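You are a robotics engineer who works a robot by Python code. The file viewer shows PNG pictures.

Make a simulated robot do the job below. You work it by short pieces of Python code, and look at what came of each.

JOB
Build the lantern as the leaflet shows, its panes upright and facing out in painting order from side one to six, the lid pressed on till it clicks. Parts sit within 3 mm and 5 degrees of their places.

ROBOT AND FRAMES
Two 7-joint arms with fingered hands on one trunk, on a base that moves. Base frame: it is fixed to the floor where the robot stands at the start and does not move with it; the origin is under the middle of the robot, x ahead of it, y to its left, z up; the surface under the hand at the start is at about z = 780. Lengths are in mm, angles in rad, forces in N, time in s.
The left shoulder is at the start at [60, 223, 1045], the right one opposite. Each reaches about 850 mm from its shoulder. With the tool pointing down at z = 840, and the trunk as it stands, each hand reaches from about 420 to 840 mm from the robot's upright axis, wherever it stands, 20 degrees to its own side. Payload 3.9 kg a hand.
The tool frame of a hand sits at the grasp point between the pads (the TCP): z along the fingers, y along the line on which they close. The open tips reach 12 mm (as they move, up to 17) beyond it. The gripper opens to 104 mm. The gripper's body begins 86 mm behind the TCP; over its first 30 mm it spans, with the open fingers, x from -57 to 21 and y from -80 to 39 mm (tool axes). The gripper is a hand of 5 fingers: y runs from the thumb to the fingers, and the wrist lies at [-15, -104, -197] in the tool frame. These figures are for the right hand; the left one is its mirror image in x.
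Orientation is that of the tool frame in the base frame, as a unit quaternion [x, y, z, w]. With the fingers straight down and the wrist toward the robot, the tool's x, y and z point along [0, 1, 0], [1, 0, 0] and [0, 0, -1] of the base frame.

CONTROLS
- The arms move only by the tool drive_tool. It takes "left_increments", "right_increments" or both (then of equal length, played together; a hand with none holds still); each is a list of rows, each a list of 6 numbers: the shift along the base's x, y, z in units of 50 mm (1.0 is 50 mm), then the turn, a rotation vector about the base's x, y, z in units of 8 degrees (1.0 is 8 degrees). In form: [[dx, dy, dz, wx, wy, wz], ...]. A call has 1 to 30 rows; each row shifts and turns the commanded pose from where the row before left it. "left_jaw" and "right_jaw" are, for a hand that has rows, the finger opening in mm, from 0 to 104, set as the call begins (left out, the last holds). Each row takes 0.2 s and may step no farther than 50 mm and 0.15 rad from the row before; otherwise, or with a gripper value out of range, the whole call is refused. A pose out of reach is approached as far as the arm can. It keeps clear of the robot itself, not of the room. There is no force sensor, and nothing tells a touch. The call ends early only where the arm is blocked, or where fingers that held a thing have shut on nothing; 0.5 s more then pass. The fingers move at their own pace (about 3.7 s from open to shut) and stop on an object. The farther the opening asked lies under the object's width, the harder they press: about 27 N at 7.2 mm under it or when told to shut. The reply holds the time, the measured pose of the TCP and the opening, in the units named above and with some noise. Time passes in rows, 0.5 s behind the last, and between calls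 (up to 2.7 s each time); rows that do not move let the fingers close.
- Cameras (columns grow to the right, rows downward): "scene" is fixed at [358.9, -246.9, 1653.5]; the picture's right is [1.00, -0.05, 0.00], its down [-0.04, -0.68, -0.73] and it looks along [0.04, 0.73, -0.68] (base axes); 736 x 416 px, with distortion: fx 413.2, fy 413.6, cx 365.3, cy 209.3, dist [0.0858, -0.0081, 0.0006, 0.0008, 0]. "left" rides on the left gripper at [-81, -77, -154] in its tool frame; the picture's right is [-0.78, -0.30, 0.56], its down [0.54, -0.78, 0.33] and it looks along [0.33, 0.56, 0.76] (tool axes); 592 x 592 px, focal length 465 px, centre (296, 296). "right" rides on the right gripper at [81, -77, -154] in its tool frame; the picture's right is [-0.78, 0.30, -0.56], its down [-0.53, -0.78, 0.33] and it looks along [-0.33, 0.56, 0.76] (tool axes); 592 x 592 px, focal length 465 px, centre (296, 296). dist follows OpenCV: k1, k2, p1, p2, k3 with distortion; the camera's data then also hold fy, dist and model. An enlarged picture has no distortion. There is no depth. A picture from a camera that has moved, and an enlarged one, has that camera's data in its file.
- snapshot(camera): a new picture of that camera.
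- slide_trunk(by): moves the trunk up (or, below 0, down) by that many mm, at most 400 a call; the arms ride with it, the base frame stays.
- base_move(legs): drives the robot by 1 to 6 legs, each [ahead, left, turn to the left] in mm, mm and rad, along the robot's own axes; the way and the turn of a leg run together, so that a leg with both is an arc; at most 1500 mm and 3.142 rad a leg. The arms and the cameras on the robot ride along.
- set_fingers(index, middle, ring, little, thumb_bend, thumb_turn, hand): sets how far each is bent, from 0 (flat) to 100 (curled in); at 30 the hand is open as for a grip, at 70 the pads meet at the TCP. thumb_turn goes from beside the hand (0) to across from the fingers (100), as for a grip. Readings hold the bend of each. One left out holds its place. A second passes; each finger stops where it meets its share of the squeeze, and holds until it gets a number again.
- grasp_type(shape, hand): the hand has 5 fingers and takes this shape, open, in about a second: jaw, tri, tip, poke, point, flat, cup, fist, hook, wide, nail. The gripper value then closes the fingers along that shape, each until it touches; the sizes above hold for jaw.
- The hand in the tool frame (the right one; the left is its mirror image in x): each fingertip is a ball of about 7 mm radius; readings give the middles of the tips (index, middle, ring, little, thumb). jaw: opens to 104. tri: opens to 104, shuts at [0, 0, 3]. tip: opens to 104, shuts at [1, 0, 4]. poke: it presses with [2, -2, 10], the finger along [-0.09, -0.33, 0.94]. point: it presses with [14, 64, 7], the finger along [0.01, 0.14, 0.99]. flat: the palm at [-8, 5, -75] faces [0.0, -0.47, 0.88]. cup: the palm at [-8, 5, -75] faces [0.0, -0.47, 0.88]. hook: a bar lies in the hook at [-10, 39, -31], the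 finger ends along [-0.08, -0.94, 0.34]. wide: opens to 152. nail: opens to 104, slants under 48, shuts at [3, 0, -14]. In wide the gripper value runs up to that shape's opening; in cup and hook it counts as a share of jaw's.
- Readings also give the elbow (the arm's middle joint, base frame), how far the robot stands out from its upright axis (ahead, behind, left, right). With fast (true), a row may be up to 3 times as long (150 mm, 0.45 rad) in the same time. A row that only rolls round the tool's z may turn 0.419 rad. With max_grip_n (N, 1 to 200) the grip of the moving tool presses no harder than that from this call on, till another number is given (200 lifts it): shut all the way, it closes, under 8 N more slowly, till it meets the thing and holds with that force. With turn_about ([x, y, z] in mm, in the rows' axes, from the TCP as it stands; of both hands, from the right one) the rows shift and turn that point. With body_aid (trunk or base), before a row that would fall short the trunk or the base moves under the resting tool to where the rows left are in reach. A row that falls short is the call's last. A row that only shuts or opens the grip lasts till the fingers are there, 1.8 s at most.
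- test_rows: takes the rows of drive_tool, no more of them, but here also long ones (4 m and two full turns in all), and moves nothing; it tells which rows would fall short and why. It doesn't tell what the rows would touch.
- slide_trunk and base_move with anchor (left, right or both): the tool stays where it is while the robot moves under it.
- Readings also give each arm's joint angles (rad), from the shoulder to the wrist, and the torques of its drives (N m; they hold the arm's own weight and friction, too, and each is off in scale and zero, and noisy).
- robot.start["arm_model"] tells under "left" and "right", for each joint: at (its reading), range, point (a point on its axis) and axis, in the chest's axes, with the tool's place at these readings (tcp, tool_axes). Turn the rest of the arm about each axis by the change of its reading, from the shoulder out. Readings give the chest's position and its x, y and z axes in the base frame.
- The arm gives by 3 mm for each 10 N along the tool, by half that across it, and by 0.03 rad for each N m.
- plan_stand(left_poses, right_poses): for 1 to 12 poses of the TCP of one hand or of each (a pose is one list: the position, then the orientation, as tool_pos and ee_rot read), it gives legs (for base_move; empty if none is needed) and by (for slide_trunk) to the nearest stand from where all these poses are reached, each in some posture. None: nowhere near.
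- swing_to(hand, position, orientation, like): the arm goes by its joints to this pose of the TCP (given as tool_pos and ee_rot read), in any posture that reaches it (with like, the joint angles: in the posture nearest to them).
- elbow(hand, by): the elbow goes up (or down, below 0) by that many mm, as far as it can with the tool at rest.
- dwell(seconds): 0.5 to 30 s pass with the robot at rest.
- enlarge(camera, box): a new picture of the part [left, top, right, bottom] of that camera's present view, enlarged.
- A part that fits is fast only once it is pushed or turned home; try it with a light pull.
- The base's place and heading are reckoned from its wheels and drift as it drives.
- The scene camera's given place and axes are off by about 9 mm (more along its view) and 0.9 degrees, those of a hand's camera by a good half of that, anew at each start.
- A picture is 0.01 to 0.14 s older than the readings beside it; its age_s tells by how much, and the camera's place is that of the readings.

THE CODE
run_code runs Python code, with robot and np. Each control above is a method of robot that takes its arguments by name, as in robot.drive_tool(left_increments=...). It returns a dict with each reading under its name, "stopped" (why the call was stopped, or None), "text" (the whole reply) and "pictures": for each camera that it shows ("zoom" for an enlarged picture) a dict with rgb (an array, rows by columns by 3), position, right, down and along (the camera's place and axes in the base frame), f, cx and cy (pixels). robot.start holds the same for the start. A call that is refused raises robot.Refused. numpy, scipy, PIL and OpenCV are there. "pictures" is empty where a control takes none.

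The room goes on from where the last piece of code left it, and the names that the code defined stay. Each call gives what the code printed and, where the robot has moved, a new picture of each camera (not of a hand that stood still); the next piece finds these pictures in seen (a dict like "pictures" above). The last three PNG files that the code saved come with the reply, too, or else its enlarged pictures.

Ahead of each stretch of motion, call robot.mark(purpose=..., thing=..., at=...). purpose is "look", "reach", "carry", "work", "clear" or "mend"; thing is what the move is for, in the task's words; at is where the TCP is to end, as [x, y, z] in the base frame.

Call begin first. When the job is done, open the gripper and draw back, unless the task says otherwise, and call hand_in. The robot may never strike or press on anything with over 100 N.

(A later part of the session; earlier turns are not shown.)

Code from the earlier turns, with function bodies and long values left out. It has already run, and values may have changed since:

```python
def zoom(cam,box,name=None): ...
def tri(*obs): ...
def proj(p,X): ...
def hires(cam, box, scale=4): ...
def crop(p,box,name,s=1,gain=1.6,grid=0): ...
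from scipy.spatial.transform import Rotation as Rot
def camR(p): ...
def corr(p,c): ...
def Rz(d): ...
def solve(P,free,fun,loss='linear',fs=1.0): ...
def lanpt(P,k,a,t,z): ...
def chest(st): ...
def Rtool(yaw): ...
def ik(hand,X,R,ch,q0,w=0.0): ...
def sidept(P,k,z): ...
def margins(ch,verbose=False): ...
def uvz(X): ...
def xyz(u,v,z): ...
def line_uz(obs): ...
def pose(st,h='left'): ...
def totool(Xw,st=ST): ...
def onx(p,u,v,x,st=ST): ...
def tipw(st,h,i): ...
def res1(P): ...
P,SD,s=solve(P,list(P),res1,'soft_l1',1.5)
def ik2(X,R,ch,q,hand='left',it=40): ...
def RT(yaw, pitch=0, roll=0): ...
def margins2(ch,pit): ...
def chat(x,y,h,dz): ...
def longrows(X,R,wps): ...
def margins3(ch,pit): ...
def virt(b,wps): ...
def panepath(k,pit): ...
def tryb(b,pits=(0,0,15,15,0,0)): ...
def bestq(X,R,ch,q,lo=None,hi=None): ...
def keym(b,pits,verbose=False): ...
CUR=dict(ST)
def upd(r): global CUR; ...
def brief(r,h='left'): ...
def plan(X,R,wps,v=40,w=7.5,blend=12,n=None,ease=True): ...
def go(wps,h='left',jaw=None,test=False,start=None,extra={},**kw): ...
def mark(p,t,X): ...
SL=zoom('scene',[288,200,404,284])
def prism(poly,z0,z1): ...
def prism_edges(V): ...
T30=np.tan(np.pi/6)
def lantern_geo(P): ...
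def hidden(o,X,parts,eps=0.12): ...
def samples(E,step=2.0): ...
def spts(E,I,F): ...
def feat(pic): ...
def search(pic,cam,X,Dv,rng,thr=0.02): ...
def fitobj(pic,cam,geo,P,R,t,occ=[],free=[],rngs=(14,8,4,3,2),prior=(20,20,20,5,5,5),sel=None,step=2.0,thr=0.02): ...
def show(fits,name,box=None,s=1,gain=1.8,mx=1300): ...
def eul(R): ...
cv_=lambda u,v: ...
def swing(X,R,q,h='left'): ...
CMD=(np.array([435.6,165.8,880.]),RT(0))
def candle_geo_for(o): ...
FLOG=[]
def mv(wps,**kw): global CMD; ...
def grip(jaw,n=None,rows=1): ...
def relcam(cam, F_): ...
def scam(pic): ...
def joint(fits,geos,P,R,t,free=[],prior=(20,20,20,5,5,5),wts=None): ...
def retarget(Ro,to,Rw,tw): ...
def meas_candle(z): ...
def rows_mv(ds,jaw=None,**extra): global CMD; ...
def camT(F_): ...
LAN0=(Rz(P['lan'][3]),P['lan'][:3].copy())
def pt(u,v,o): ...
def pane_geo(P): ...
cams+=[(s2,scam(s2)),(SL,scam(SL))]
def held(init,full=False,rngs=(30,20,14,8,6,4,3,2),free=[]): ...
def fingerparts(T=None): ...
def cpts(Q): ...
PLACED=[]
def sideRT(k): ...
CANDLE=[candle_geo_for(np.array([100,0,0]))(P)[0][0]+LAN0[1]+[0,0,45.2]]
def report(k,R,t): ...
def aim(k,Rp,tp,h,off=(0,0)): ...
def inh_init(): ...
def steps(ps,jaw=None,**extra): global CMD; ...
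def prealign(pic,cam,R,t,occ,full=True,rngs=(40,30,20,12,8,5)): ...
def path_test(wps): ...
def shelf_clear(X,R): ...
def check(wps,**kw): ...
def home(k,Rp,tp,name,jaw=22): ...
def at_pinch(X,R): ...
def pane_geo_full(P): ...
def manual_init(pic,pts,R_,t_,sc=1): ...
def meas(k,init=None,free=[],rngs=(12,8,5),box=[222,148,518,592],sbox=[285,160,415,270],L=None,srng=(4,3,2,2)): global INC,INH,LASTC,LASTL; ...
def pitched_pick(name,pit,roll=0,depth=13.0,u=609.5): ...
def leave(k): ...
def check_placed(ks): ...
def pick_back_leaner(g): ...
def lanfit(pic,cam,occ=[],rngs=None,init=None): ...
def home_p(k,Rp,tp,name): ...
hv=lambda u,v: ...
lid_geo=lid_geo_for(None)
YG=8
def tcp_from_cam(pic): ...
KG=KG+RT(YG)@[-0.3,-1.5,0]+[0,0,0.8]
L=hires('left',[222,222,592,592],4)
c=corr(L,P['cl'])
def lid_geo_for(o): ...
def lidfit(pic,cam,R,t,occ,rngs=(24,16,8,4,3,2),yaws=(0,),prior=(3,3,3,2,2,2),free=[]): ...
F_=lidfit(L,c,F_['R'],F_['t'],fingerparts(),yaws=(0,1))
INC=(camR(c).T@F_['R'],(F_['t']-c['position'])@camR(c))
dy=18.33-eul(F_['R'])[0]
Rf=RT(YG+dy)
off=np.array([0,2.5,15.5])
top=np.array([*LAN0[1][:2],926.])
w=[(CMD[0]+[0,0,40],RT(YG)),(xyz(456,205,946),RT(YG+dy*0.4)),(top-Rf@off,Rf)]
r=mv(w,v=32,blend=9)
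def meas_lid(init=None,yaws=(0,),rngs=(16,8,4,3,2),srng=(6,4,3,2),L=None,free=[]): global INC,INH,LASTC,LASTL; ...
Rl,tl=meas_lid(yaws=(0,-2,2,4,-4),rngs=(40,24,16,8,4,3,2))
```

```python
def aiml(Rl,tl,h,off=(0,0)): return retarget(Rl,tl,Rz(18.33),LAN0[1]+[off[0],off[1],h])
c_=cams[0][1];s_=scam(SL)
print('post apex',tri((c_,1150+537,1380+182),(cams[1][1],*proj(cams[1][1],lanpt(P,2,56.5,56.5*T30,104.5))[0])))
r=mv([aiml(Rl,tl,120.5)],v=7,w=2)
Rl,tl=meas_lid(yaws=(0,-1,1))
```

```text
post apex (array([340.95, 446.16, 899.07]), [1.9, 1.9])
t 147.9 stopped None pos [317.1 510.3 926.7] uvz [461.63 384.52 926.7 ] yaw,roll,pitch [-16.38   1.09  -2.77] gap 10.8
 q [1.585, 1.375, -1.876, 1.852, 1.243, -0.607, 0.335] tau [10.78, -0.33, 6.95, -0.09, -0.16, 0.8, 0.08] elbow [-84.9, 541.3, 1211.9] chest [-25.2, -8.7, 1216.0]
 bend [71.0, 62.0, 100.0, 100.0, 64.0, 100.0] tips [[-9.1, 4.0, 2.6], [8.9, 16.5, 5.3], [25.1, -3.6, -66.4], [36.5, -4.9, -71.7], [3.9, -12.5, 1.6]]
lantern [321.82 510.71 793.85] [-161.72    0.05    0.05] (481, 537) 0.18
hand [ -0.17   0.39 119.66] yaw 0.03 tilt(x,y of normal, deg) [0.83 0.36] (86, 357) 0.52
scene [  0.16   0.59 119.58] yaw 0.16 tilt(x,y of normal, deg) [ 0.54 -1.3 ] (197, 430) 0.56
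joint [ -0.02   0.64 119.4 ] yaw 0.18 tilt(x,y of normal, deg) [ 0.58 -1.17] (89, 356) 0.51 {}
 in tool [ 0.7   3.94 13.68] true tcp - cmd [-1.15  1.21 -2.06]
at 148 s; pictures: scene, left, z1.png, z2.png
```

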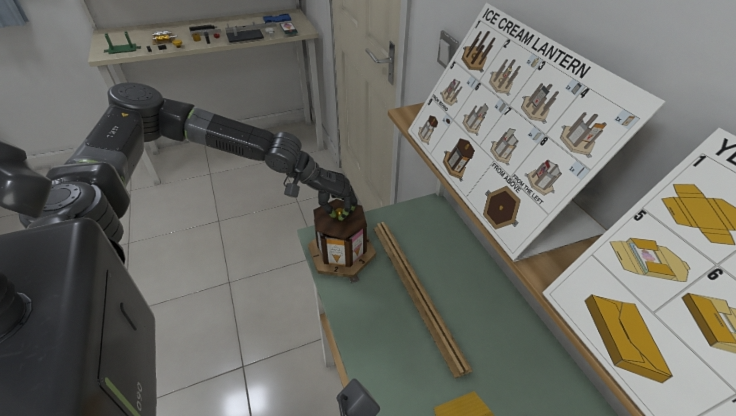

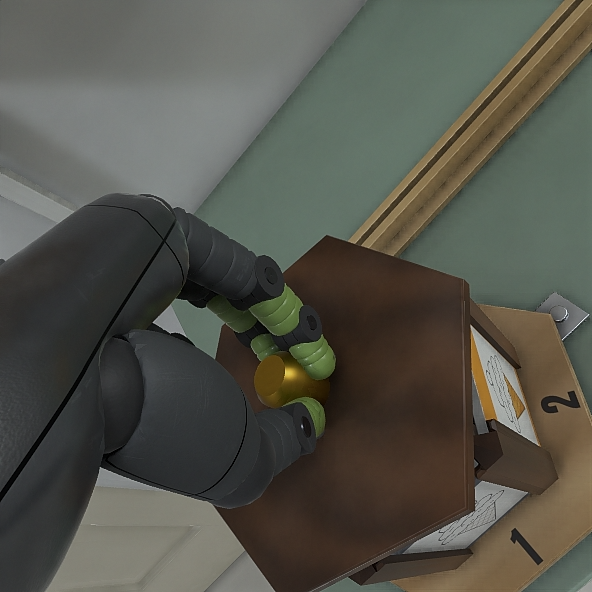

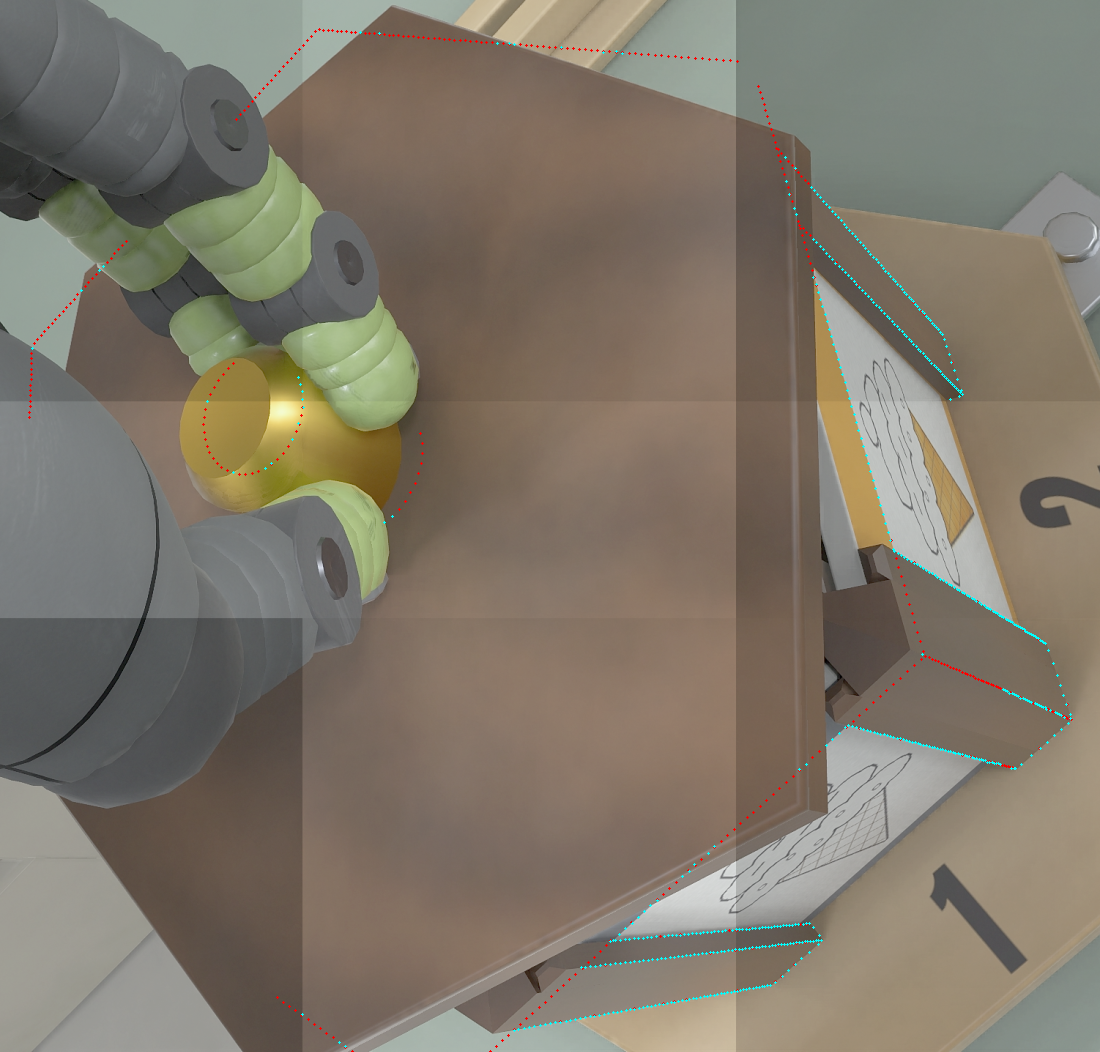

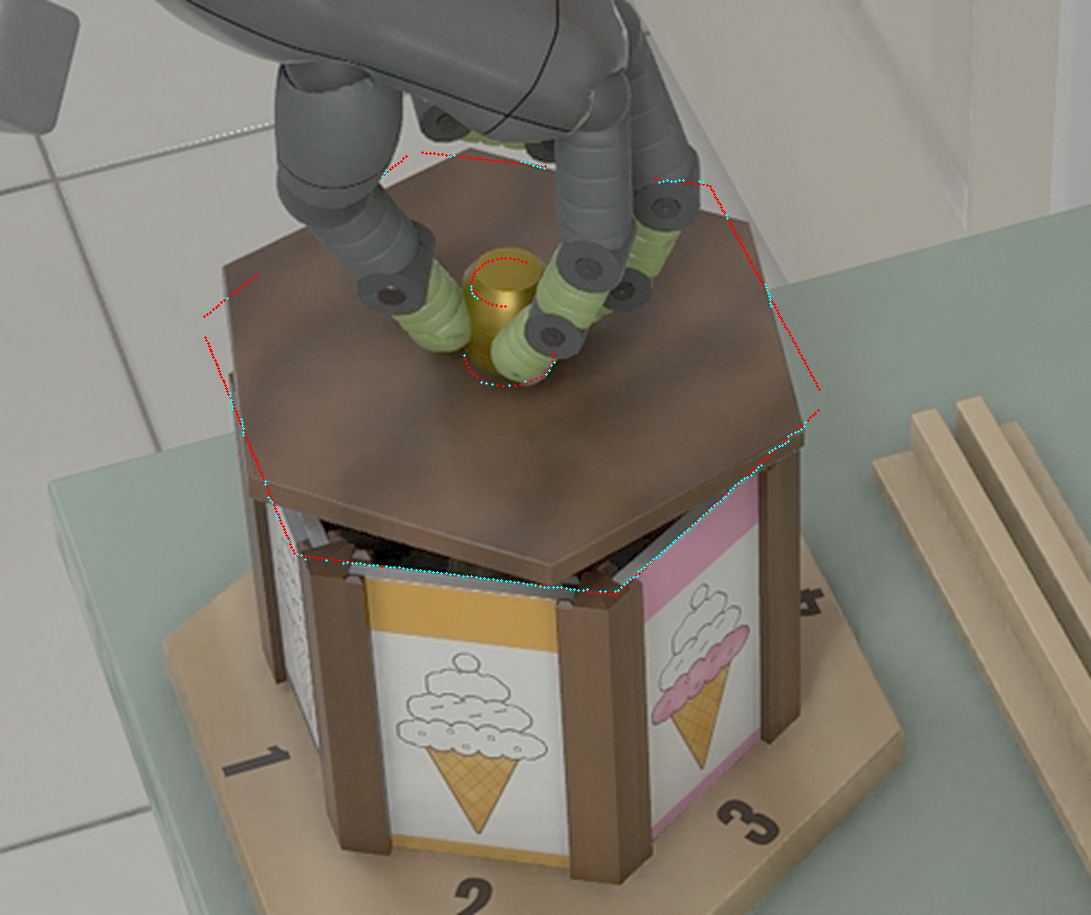

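```python
S=zoom('scene',[288,185,398,270]);s_=scam(S)
uv=np.array([(803,431),(750,222),(471,148),(223,268),(251,479),(553,563)])/2.2+[120,0]
an=np.radians(-30+60*np.arange(6));HV=np.stack([P['Rl']*np.cos(an),P['Rl']*np.sin(an),0*an],1)
Lc=relcam(corr(seen['left'],P['cl']),dict(R=Rz(198.28),t=np.array([321.82,510.71,793.85])))
rt=lambda Q:(Rot.from_rotvec(np.radians(Q['d'][3:])).as_matrix()@Rz(5),LAN0[1]+[0,0,120]+Q['d'][:3])
def f(Q):
    R,t=rt(Q);return np.r_[(proj(s_,HV@R.T+t)-uv).ravel(),(proj(Lc,t+R@[0,0,P['Hk']])-[270,376]).ravel(),(proj(Lc,HV[[0,5,4]]@R.T+t)-[[327,236],[465,279],[469,511]]).ravel()]
Q,_,s=solve({'d':np.zeros(6)},['d'],f);print(Q['d'],s.fun)
R_,t_=rt(Q)
Rl,tl=meas_lid((R_,t_+[-0.2,0.8,0]),yaws=(0,-1,1),rngs=(24,16,8,4,3,2))
print(np.abs(LASTL['rgb'][1300:1800,900:1400].astype(int)-L['rgb'][1300:1800,900:1400]).mean())
print([((np.array(CUR['left_fingertips'][i])-INH[1])@INH[0]) for i in (0,1,4)])
```

```text
[-0.19  3.42 -1.06 -2.32  2.15  1.27] [-1.6   0.23  1.1   1.11  1.88 -0.34  0.72 -1.49 -3.18 -0.66 -4.9   2.25  0.85  1.37 -2.23  0.34 -3.18  0.53  1.89 -4.4 ]
lantern [321.82 510.71 793.89] [-161.72    0.05    0.05] (541, 584) 0.18
hand [ -0.03   3.02 120.37] yaw -12.96 tilt(x,y of normal, deg) [3.03 2.82] (283, 359) 0.43
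scene [  0.01   4.38 118.58] yaw -10.83 tilt(x,y of normal, deg) [2.7  2.48] (403, 425) 0.32
joint [ -0.02   3.03 120.31] yaw -12.86 tilt(x,y of normal, deg) [3.01 2.76] (283, 359) 1.05 {}
 in tool [ 3.11  4.07 12.77] true tcp - cmd [-1.16  1.21 -2.1 ]
20.781512
[array([ -1.86, -12.77,   9.29]), array([11.89,  4.51,  9.06]), array([-17.58,   1.2 ,   9.47])]
at 148 s; pictures: z1.png, z2.png
```

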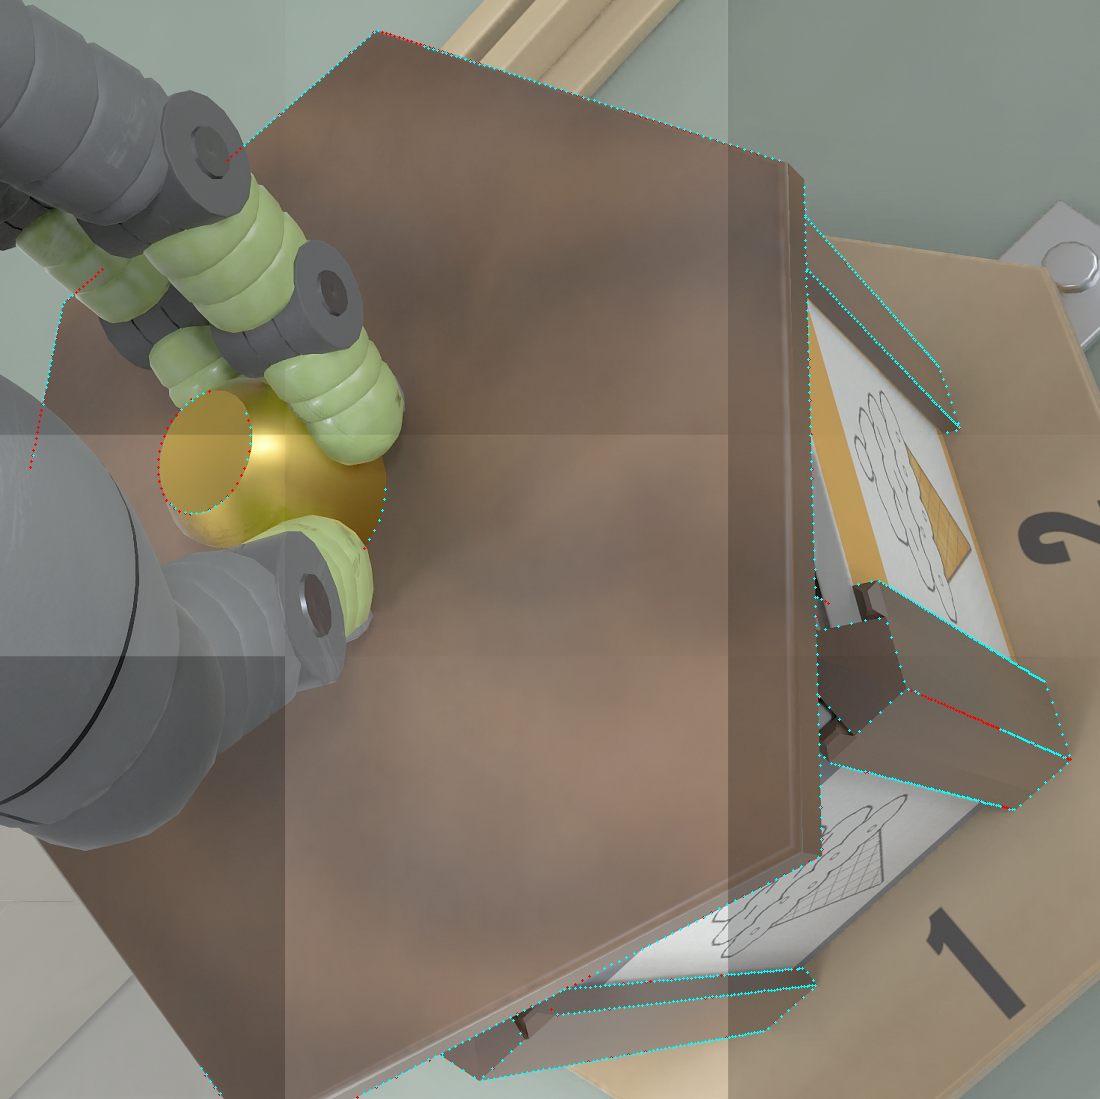

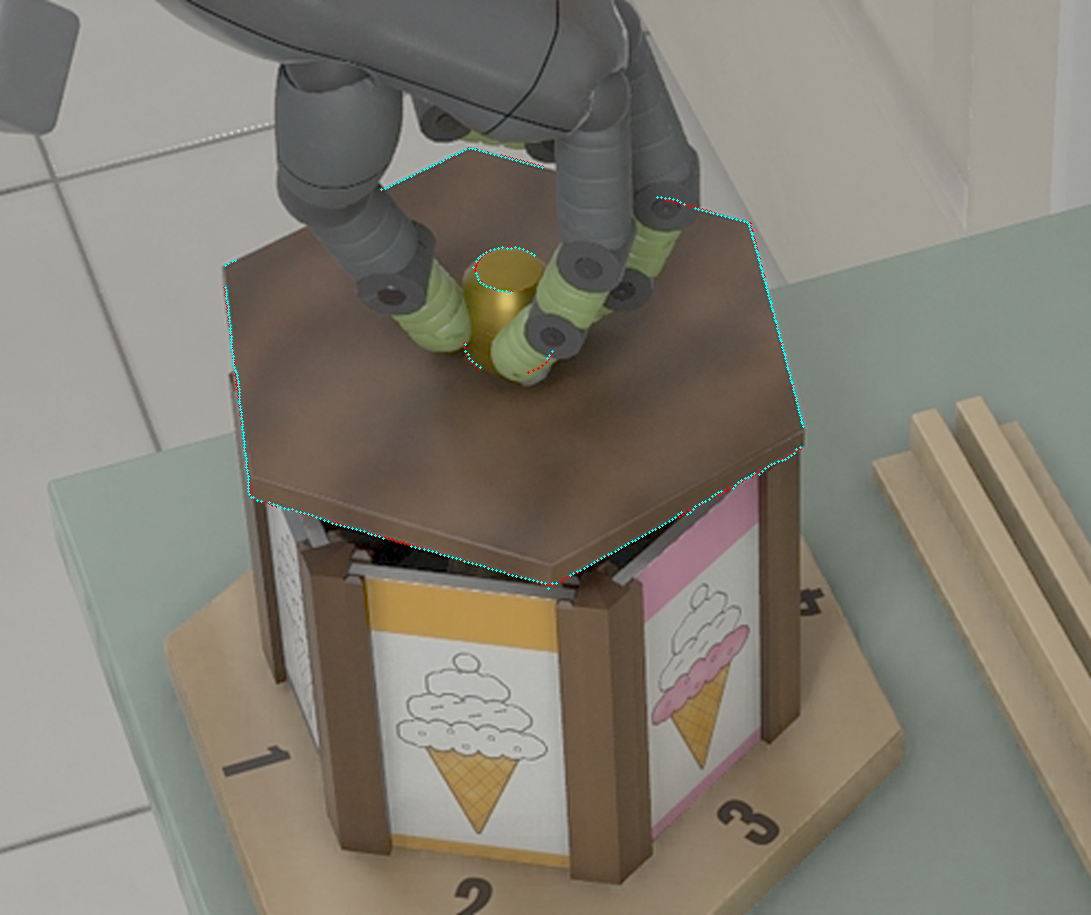

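```python
for cam_ in ('left','scene','left','scene'):
    r_=robot.snapshot(camera=cam_);print(r_['text'],r_['taken'],r_['pictures'][cam_]['age_s'])
print(LASTL['last']['age_s'],S['age_s'],seen['left']['age_s'],seen['scene']['age_s'],{k:v['age_s'] for k,v in CUR['pictures'].items()})
ims=[seen['left'],robot.snapshot(camera='left')['pictures']['left']]+([CUR['pictures']['left']] if 'left' in CUR['pictures'] else [])
for p_ in ims:
    c=corr(p_,P['cl']);F_=lidfit(p_,c,camR(c)@INC[0],c['position']+camR(c)@INC[1],fingerparts(),rngs=(10,6,3,2),yaws=(0,3,-3,6));print(eul(F_['R']),F_['N'])
```

```text
taken  0.024
taken  0.042
taken  0.024
taken  0.042
0.024 0.042 0.024 0.042 {}
[ 5.34  3.14 -2.53] (313, 358)
[ 5.34  3.14 -2.53] (313, 358)
at 148 s; pictures: none, as the robot has not moved
```

```python
mark('mend','lid',CMD[0])
r=upd(robot.drive_tool(left_increments=[[0]*6],max_grip_n=10));brief(r)
crop(zoom('scene',[288,185,398,270]),[120,0,616,416],'z2.png',s=2.2)
```

```text
t 148.7 stopped None pos [319.8 509.7 928. ] uvz [464.  383.1 928. ] yaw,roll,pitch [-16.38   0.92  -2.93] gap 10.3
 q [1.585, 1.375, -1.874, 1.854, 1.243, -0.607, 0.335] tau [10.15, -0.49, 6.25, -0.81, -0.08, 0.15, -0.03] elbow [-84.9, 541.3, 1211.9] chest [-25.0, -9.0, 1216.0]
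 bend [70.0, 71.0, 100.0, 100.0, 66.0, 100.0] tips [[-7.6, 8.3, 2.8], [8.4, 5.8, -1.1], [25.1, -3.6, -66.4], [36.5, -4.9, -71.7], [-3.6, -2.6, -0.7]]
at 149 s; pictures: scene, left, z2.png
```

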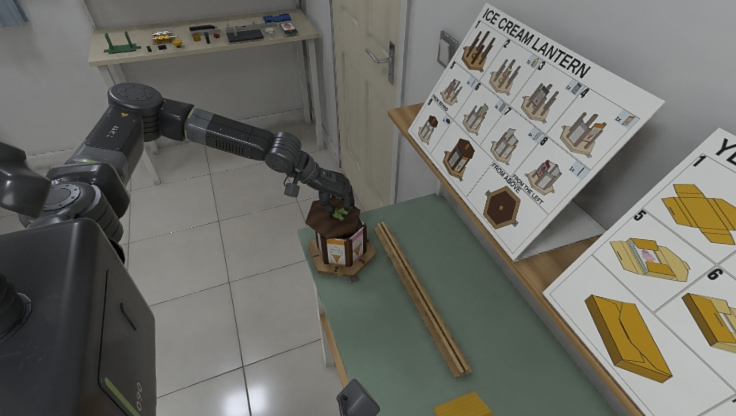

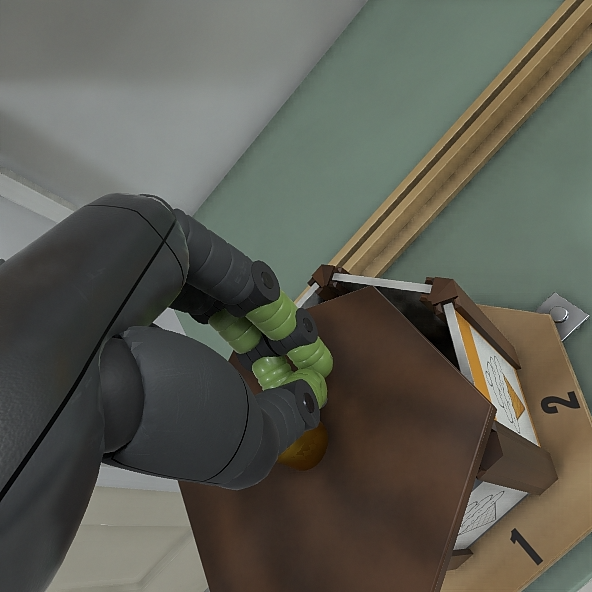

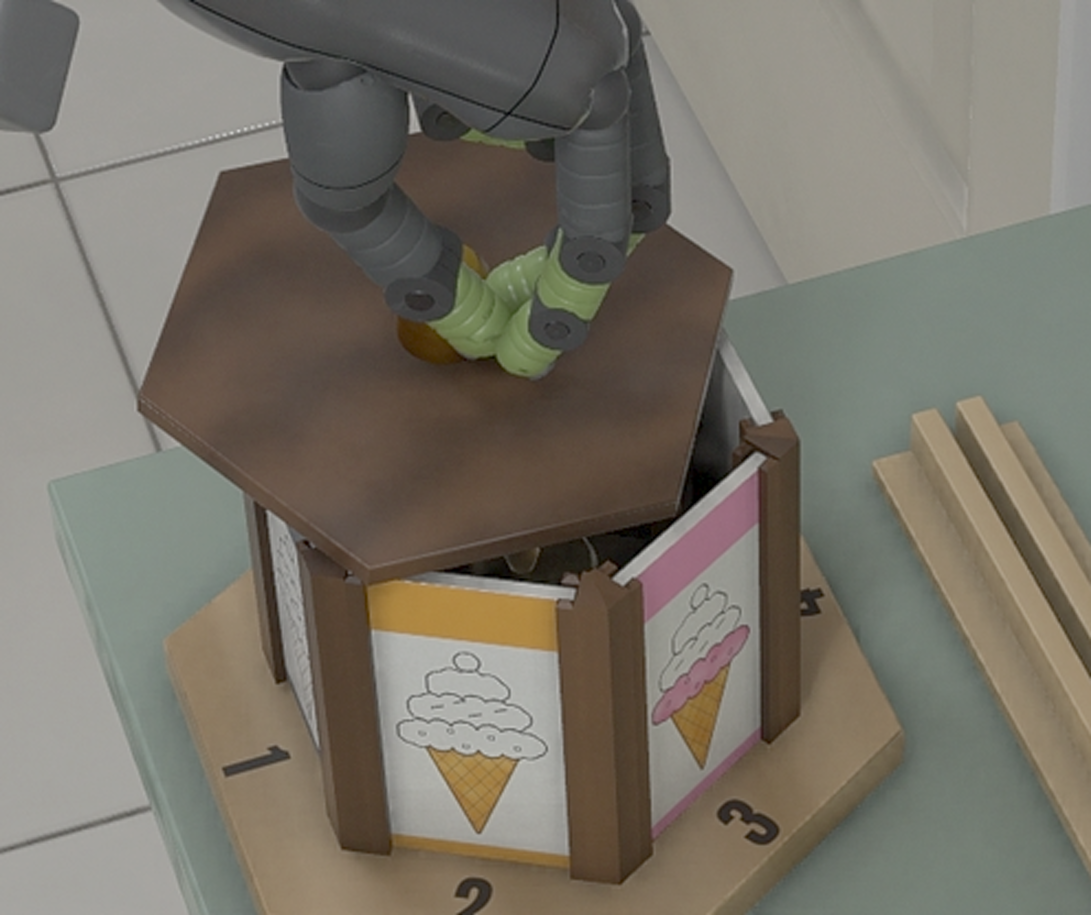

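```python
S=zoom('scene',[288,185,398,270]);s_=scam(S)
uv=np.array([(677,502),(733,270),(219,172),(139,397),(370,567)])/2.2+[120,0]
Lc=relcam(corr(seen['left'],P['cl']),dict(R=Rz(198.28),t=np.array([321.82,510.71,793.85])))
rt=lambda Q:(Rot.from_rotvec(np.radians(Q['d'][3:])).as_matrix()@Rz(-20),LAN0[1]+[-20,10,118]+Q['d'][:3])
def f(Q):
    R,t=rt(Q);return np.r_[(proj(s_,HV[[0,1,3,4,5]]@R.T+t)-uv).ravel(),(proj(Lc,HV[[0,5]]@R.T+t)-[[372,286],[492,405]]).ravel()]
Q,_,s=solve({'d':np.zeros(6)},['d'],f);print(Q['d'],s.fun)
R_,t_=rt(Q)
Rl,tl=meas_lid((R_,t_+[-0.2,0.8,0]),yaws=(0,-1,1),rngs=(24,16,8,4,3,2))
print('tips in lid frame',[((np.array(CUR['left_fingertips'][i])-INH[1])@INH[0]) for i in (0,1,4)],'knob top in tool',INH[1]+INH[0]@[0,0,24.6],'axis',INH[0][:,2])
print('thumb IP',onx(corr(seen['left'],P['cl']),308,403,-12,CUR))
```

```text
[ 3.51  4.24 -4.18  5.06  4.96  7.72] [-0.8   0.08 -0.1   0.58  0.02 -0.16 -0.73 -0.25 -0.85  2.01 -0.61 -0.82 -1.36 -0.44]
lantern [321.75 509.29 792.89] [-161.7     0.02    0.17] (585, 633) 0.19
hand [-16.39  14.76 114.07] yaw -30.37 tilt(x,y of normal, deg) [ 5.03 -4.39] (194, 326) 0.33
scene [-16.38  14.04 114.89] yaw -30.35 tilt(x,y of normal, deg) [ 5.03 -3.98] (337, 364) 0.35
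joint [-16.48  14.74 114.2 ] yaw -30.39 tilt(x,y of normal, deg) [ 5.09 -4.2 ] (203, 326) 0.32 {}
 in tool [ 14.81 -15.24  20.46] true tcp - cmd [1.65 1.74 0.19]
tips in lid frame [array([ 25.45, -15.44,  21.95]), array([18.59, -0.49, 24.55]), array([ 13.51, -14.21,  23.7 ])] knob top in tool [ 13.39 -11.9   -3.87] axis [-0.06  0.14 -0.99]
thumb IP [-12.   -17.32 -17.47]
at 149 s; pictures: z1.png, z2.png
```

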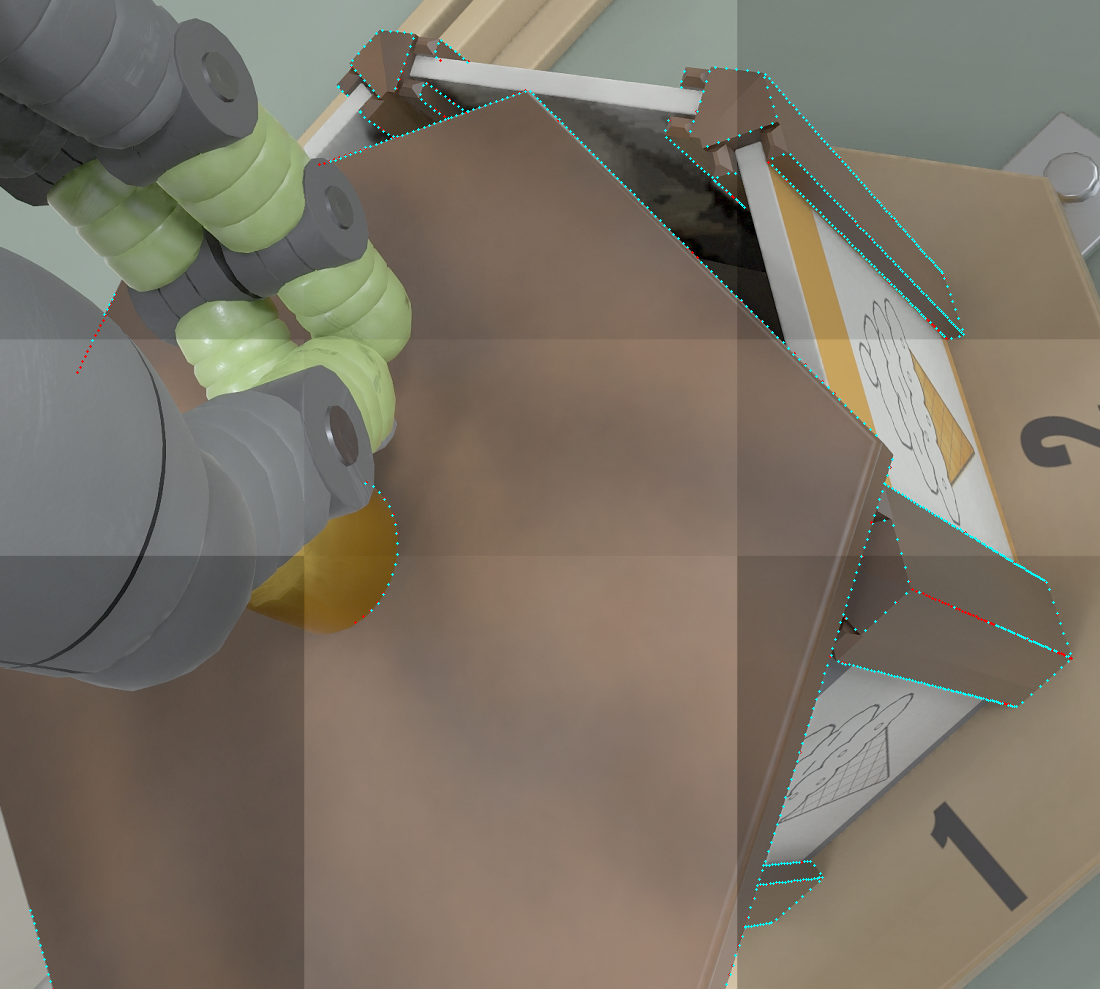

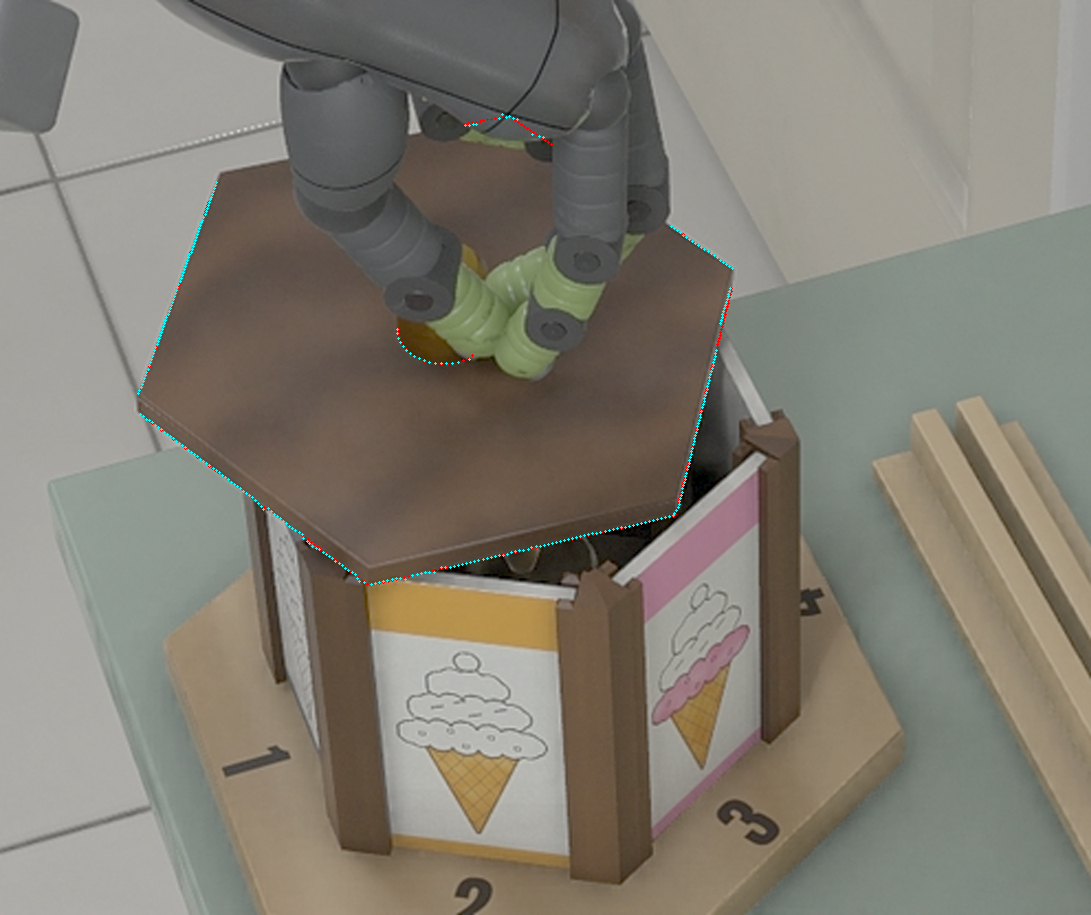

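```python
from PIL import Image
S=zoom('scene',[288,160,398,270]);Image.fromarray(S['rgb']).save('a1.png')
L=robot.snapshot(camera='left')['pictures']['left'];Image.fromarray(L['rgb']).resize((1100,1100)).save('a2.png')
Z=zoom('left',[180,200,420,440]);Image.fromarray(Z['rgb']).resize((1000,1000)).save('a3.png')
print(len(FLOG))
for b,t in FLOG[-8:]: print(b,t)
```

```text
53
[73.0, 73.0, 100.0, 100.0, 70.0, 100.0] [[-6.5, -0.1, -0.9], [10.5, 0.7, -2.9], [23.3, -8.8, -62.3], [36.2, -10.0, -67.2], [0.5, -12.8, 4.4]]
[73.0, 73.0, 100.0, 100.0, 70.0, 100.0] [[-6.5, -0.1, -0.9], [10.5, 0.7, -2.9], [23.3, -8.8, -62.3], [36.2, -10.0, -67.2], [0.5, -12.8, 4.4]]
[73.0, 73.0, 100.0, 100.0, 58.0, 100.0] [[-5.1, -0.2, -1.2], [10.5, 0.7, -2.9], [23.3, -8.8, -62.3], [36.2, -10.0, -67.2], [2.2, -28.7, 2.6]]
[56.0, 56.0, 95.0, 96.0, 56.0, 100.0] [[-8.8, 25.6, 4.1], [7.8, 25.5, 4.6], [25.0, -6.1, -55.3], [35.5, -7.6, -61.1], [0.3, -25.6, 3.0]]
[56.0, 56.0, 95.0, 96.0, 56.0, 100.0] [[-8.8, 25.6, 4.1], [7.8, 25.5, 4.6], [25.0, -6.1, -55.3], [35.5, -7.6, -61.1], [0.3, -25.6, 3.0]]
[66.0, 65.0, 98.0, 100.0, 63.0, 100.0] [[-7.9, 12.4, 3.9], [9.7, 13.2, 3.6], [23.3, -7.2, -60.1], [35.5, -6.4, -66.0], [-1.4, -15.1, 3.7]]
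[69.0, 65.0, 100.0, 100.0, 63.0, 100.0] [[-10.1, 9.8, 3.1], [9.3, 13.8, 3.9], [25.1, -3.6, -66.4], [36.5, -4.9, -71.7], [-1.4, -14.0, 1.7]]
[71.0, 62.0, 100.0, 100.0, 64.0, 100.0] [[-9.1, 4.0, 2.6], [8.9, 16.5, 5.3], [25.1, -3.6, -66.4], [36.5, -4.9, -71.7], [3.9, -12.5, 1.6]]
at 149 s; pictures: a1.png, a2.png, a3.png
```

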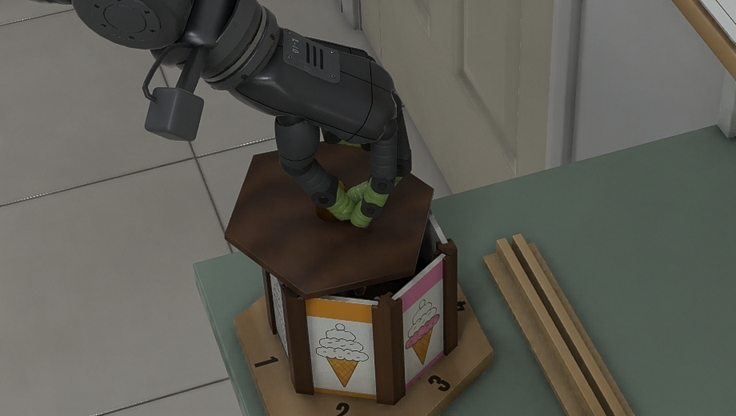

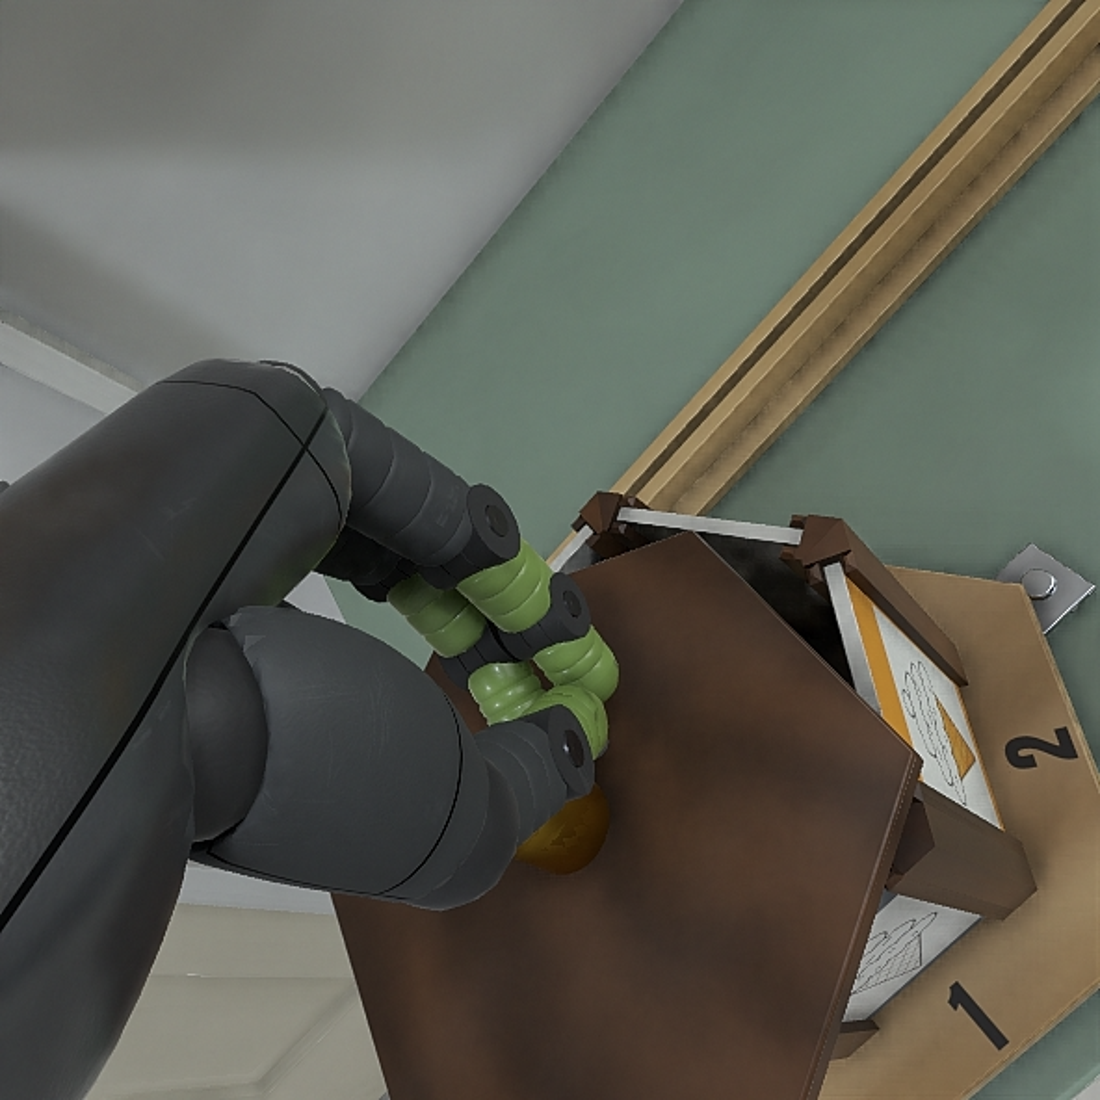

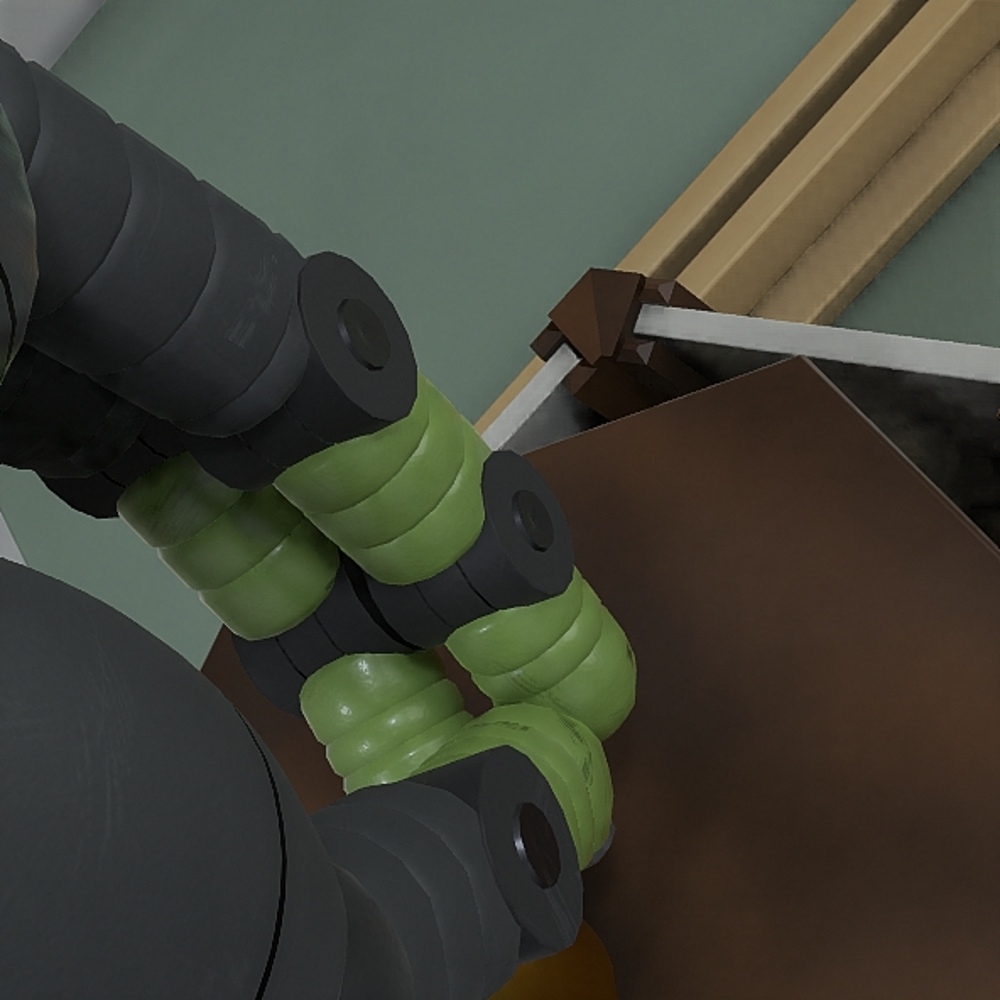

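```python
X,R=CMD
d=-2.0*R[:,0]+1.5*R[:,1]
mark('mend','lid',X+d+[0,0,24])
r=steps([(X+d*0.6+[0,0,3],R),(X+d+[0,0,9],R),(X+d+[0,0,17],R),(X+d+[0,0,24],R)])
Rl,tl=meas_lid(init=(Rl,tl))
```

```text
t 149.6 stopped stopped in row 1 (left hand): the held thing left the tool; the commanded pose is now the measured one pos [318.3 509.7 927.7] uvz [462.58 383.57 927.7 ] yaw,roll,pitch [-16.46   1.01  -2.85] gap 0.3
 q [1.585, 1.375, -1.876, 1.854, 1.243, -0.609, 0.337] tau [10.19, -0.53, 6.39, -0.31, -0.31, 0.58, -0.01] elbow [-84.9, 541.3, 1211.9] chest [-25.3, -9.1, 1216.0]
 bend [69.0, 71.0, 95.0, 96.0, 70.0, 100.0] tips [[-9.3, 4.1, 5.4], [9.6, 4.3, 3.8], [25.5, -7.1, -56.9], [35.8, -8.2, -61.9], [0.5, -7.4, 2.3]]
time: 149.6
left_tool_pos: [318.3, 509.7, 927.7]
left_ee_rot: [0.695, 0.718, 0.024, 0.011]
left_finger_gap: 0.3
left_shape: tri
left_bend: [69.0, 71.0, 95.0, 96.0, 70.0, 100.0]
left_fingertips: [[-9.3, 4.1, 5.4], [9.6, 4.3, 3.8], [25.5, -7.1, -56.9], [35.8, -8.2, -61.9], [0.5, -7.4, 2.3]]
left_joint angles: [1.585, 1.375, -1.876, 1.854, 1.243, -0.609, 0.337]
left_joint torques: [10.19, -0.53, 6.39, -0.31, -0.31, 0.58, -0.01]
left_elbow: [-84.9, 541.3, 1211.9]
right_tool_pos: [446.8, -195.6, 1160.3]
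right_ee_rot: [0.681, 0.732, 0.002, 0.001]
right_finger_gap: 103.6
right_shape: jaw
right_bend: [30.0, 30.0, 30.0, 30.0, 30.0, 97.0]
right_fingertips: [[5.7, 57.8, 2.8], [-10.8, 58.9, 3.9], [-28.4, 59.3, -0.4], [-42.4, 56.8, -19.2], [0.2, -58.8, 1.7]]
right_joint angles: [1.424, 1.347, -0.81, 2.306, -1.805, 1.78, -2.059]
right_joint torques: [6.79, 1.17, 3.51, -2.0, -0.76, -0.49, 0.05]
right_elbow: [271.9, -476.9, 1214.7]
left joints allow a turn about the tool's z of: [2.967, -2.793]
trunk travel left (down, up): [-330.0, 61.0]
robot x, y, heading: [-1.1, -1.4, 0.33]
stands out: [513.0, 349.0, 607.0, 612.0]
chest position: [-25.3, -9.1, 1216.0]
chest axes: [[0.9452, 0.3262, -0.0148], [-0.3263, 0.9453, -0.0001], [0.014, 0.0049, 0.9999]]
stopped in row 1 (left hand): the held thing left the tool; the commanded pose is now the measured one
 cmd [318.3 509.7 927.7] err [0. 0. 0.]
lantern [321.69 509.25 792.82] [-161.7     0.02    0.17] (570, 632) 0.2
hand [-18.28  14.45 118.  ] yaw -30.65 tilt(x,y of normal, deg) [ 6.35 -1.76] (87, 339) 0.59
scene [-17.72  11.57 119.32] yaw -31.3 tilt(x,y of normal, deg) [4.09 1.5 ] (302, 380) 0.45
joint [-17.89  14.65 116.57] yaw -31.23 tilt(x,y of normal, deg) [4.27 0.99] (74, 337) 0.51 {}
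 in tool [ 14.67 -15.07  17.9 ] true tcp - cmd [0.49 0.29 0.98]
at 150 s; pictures: scene, left, z1.png, z2.png
```

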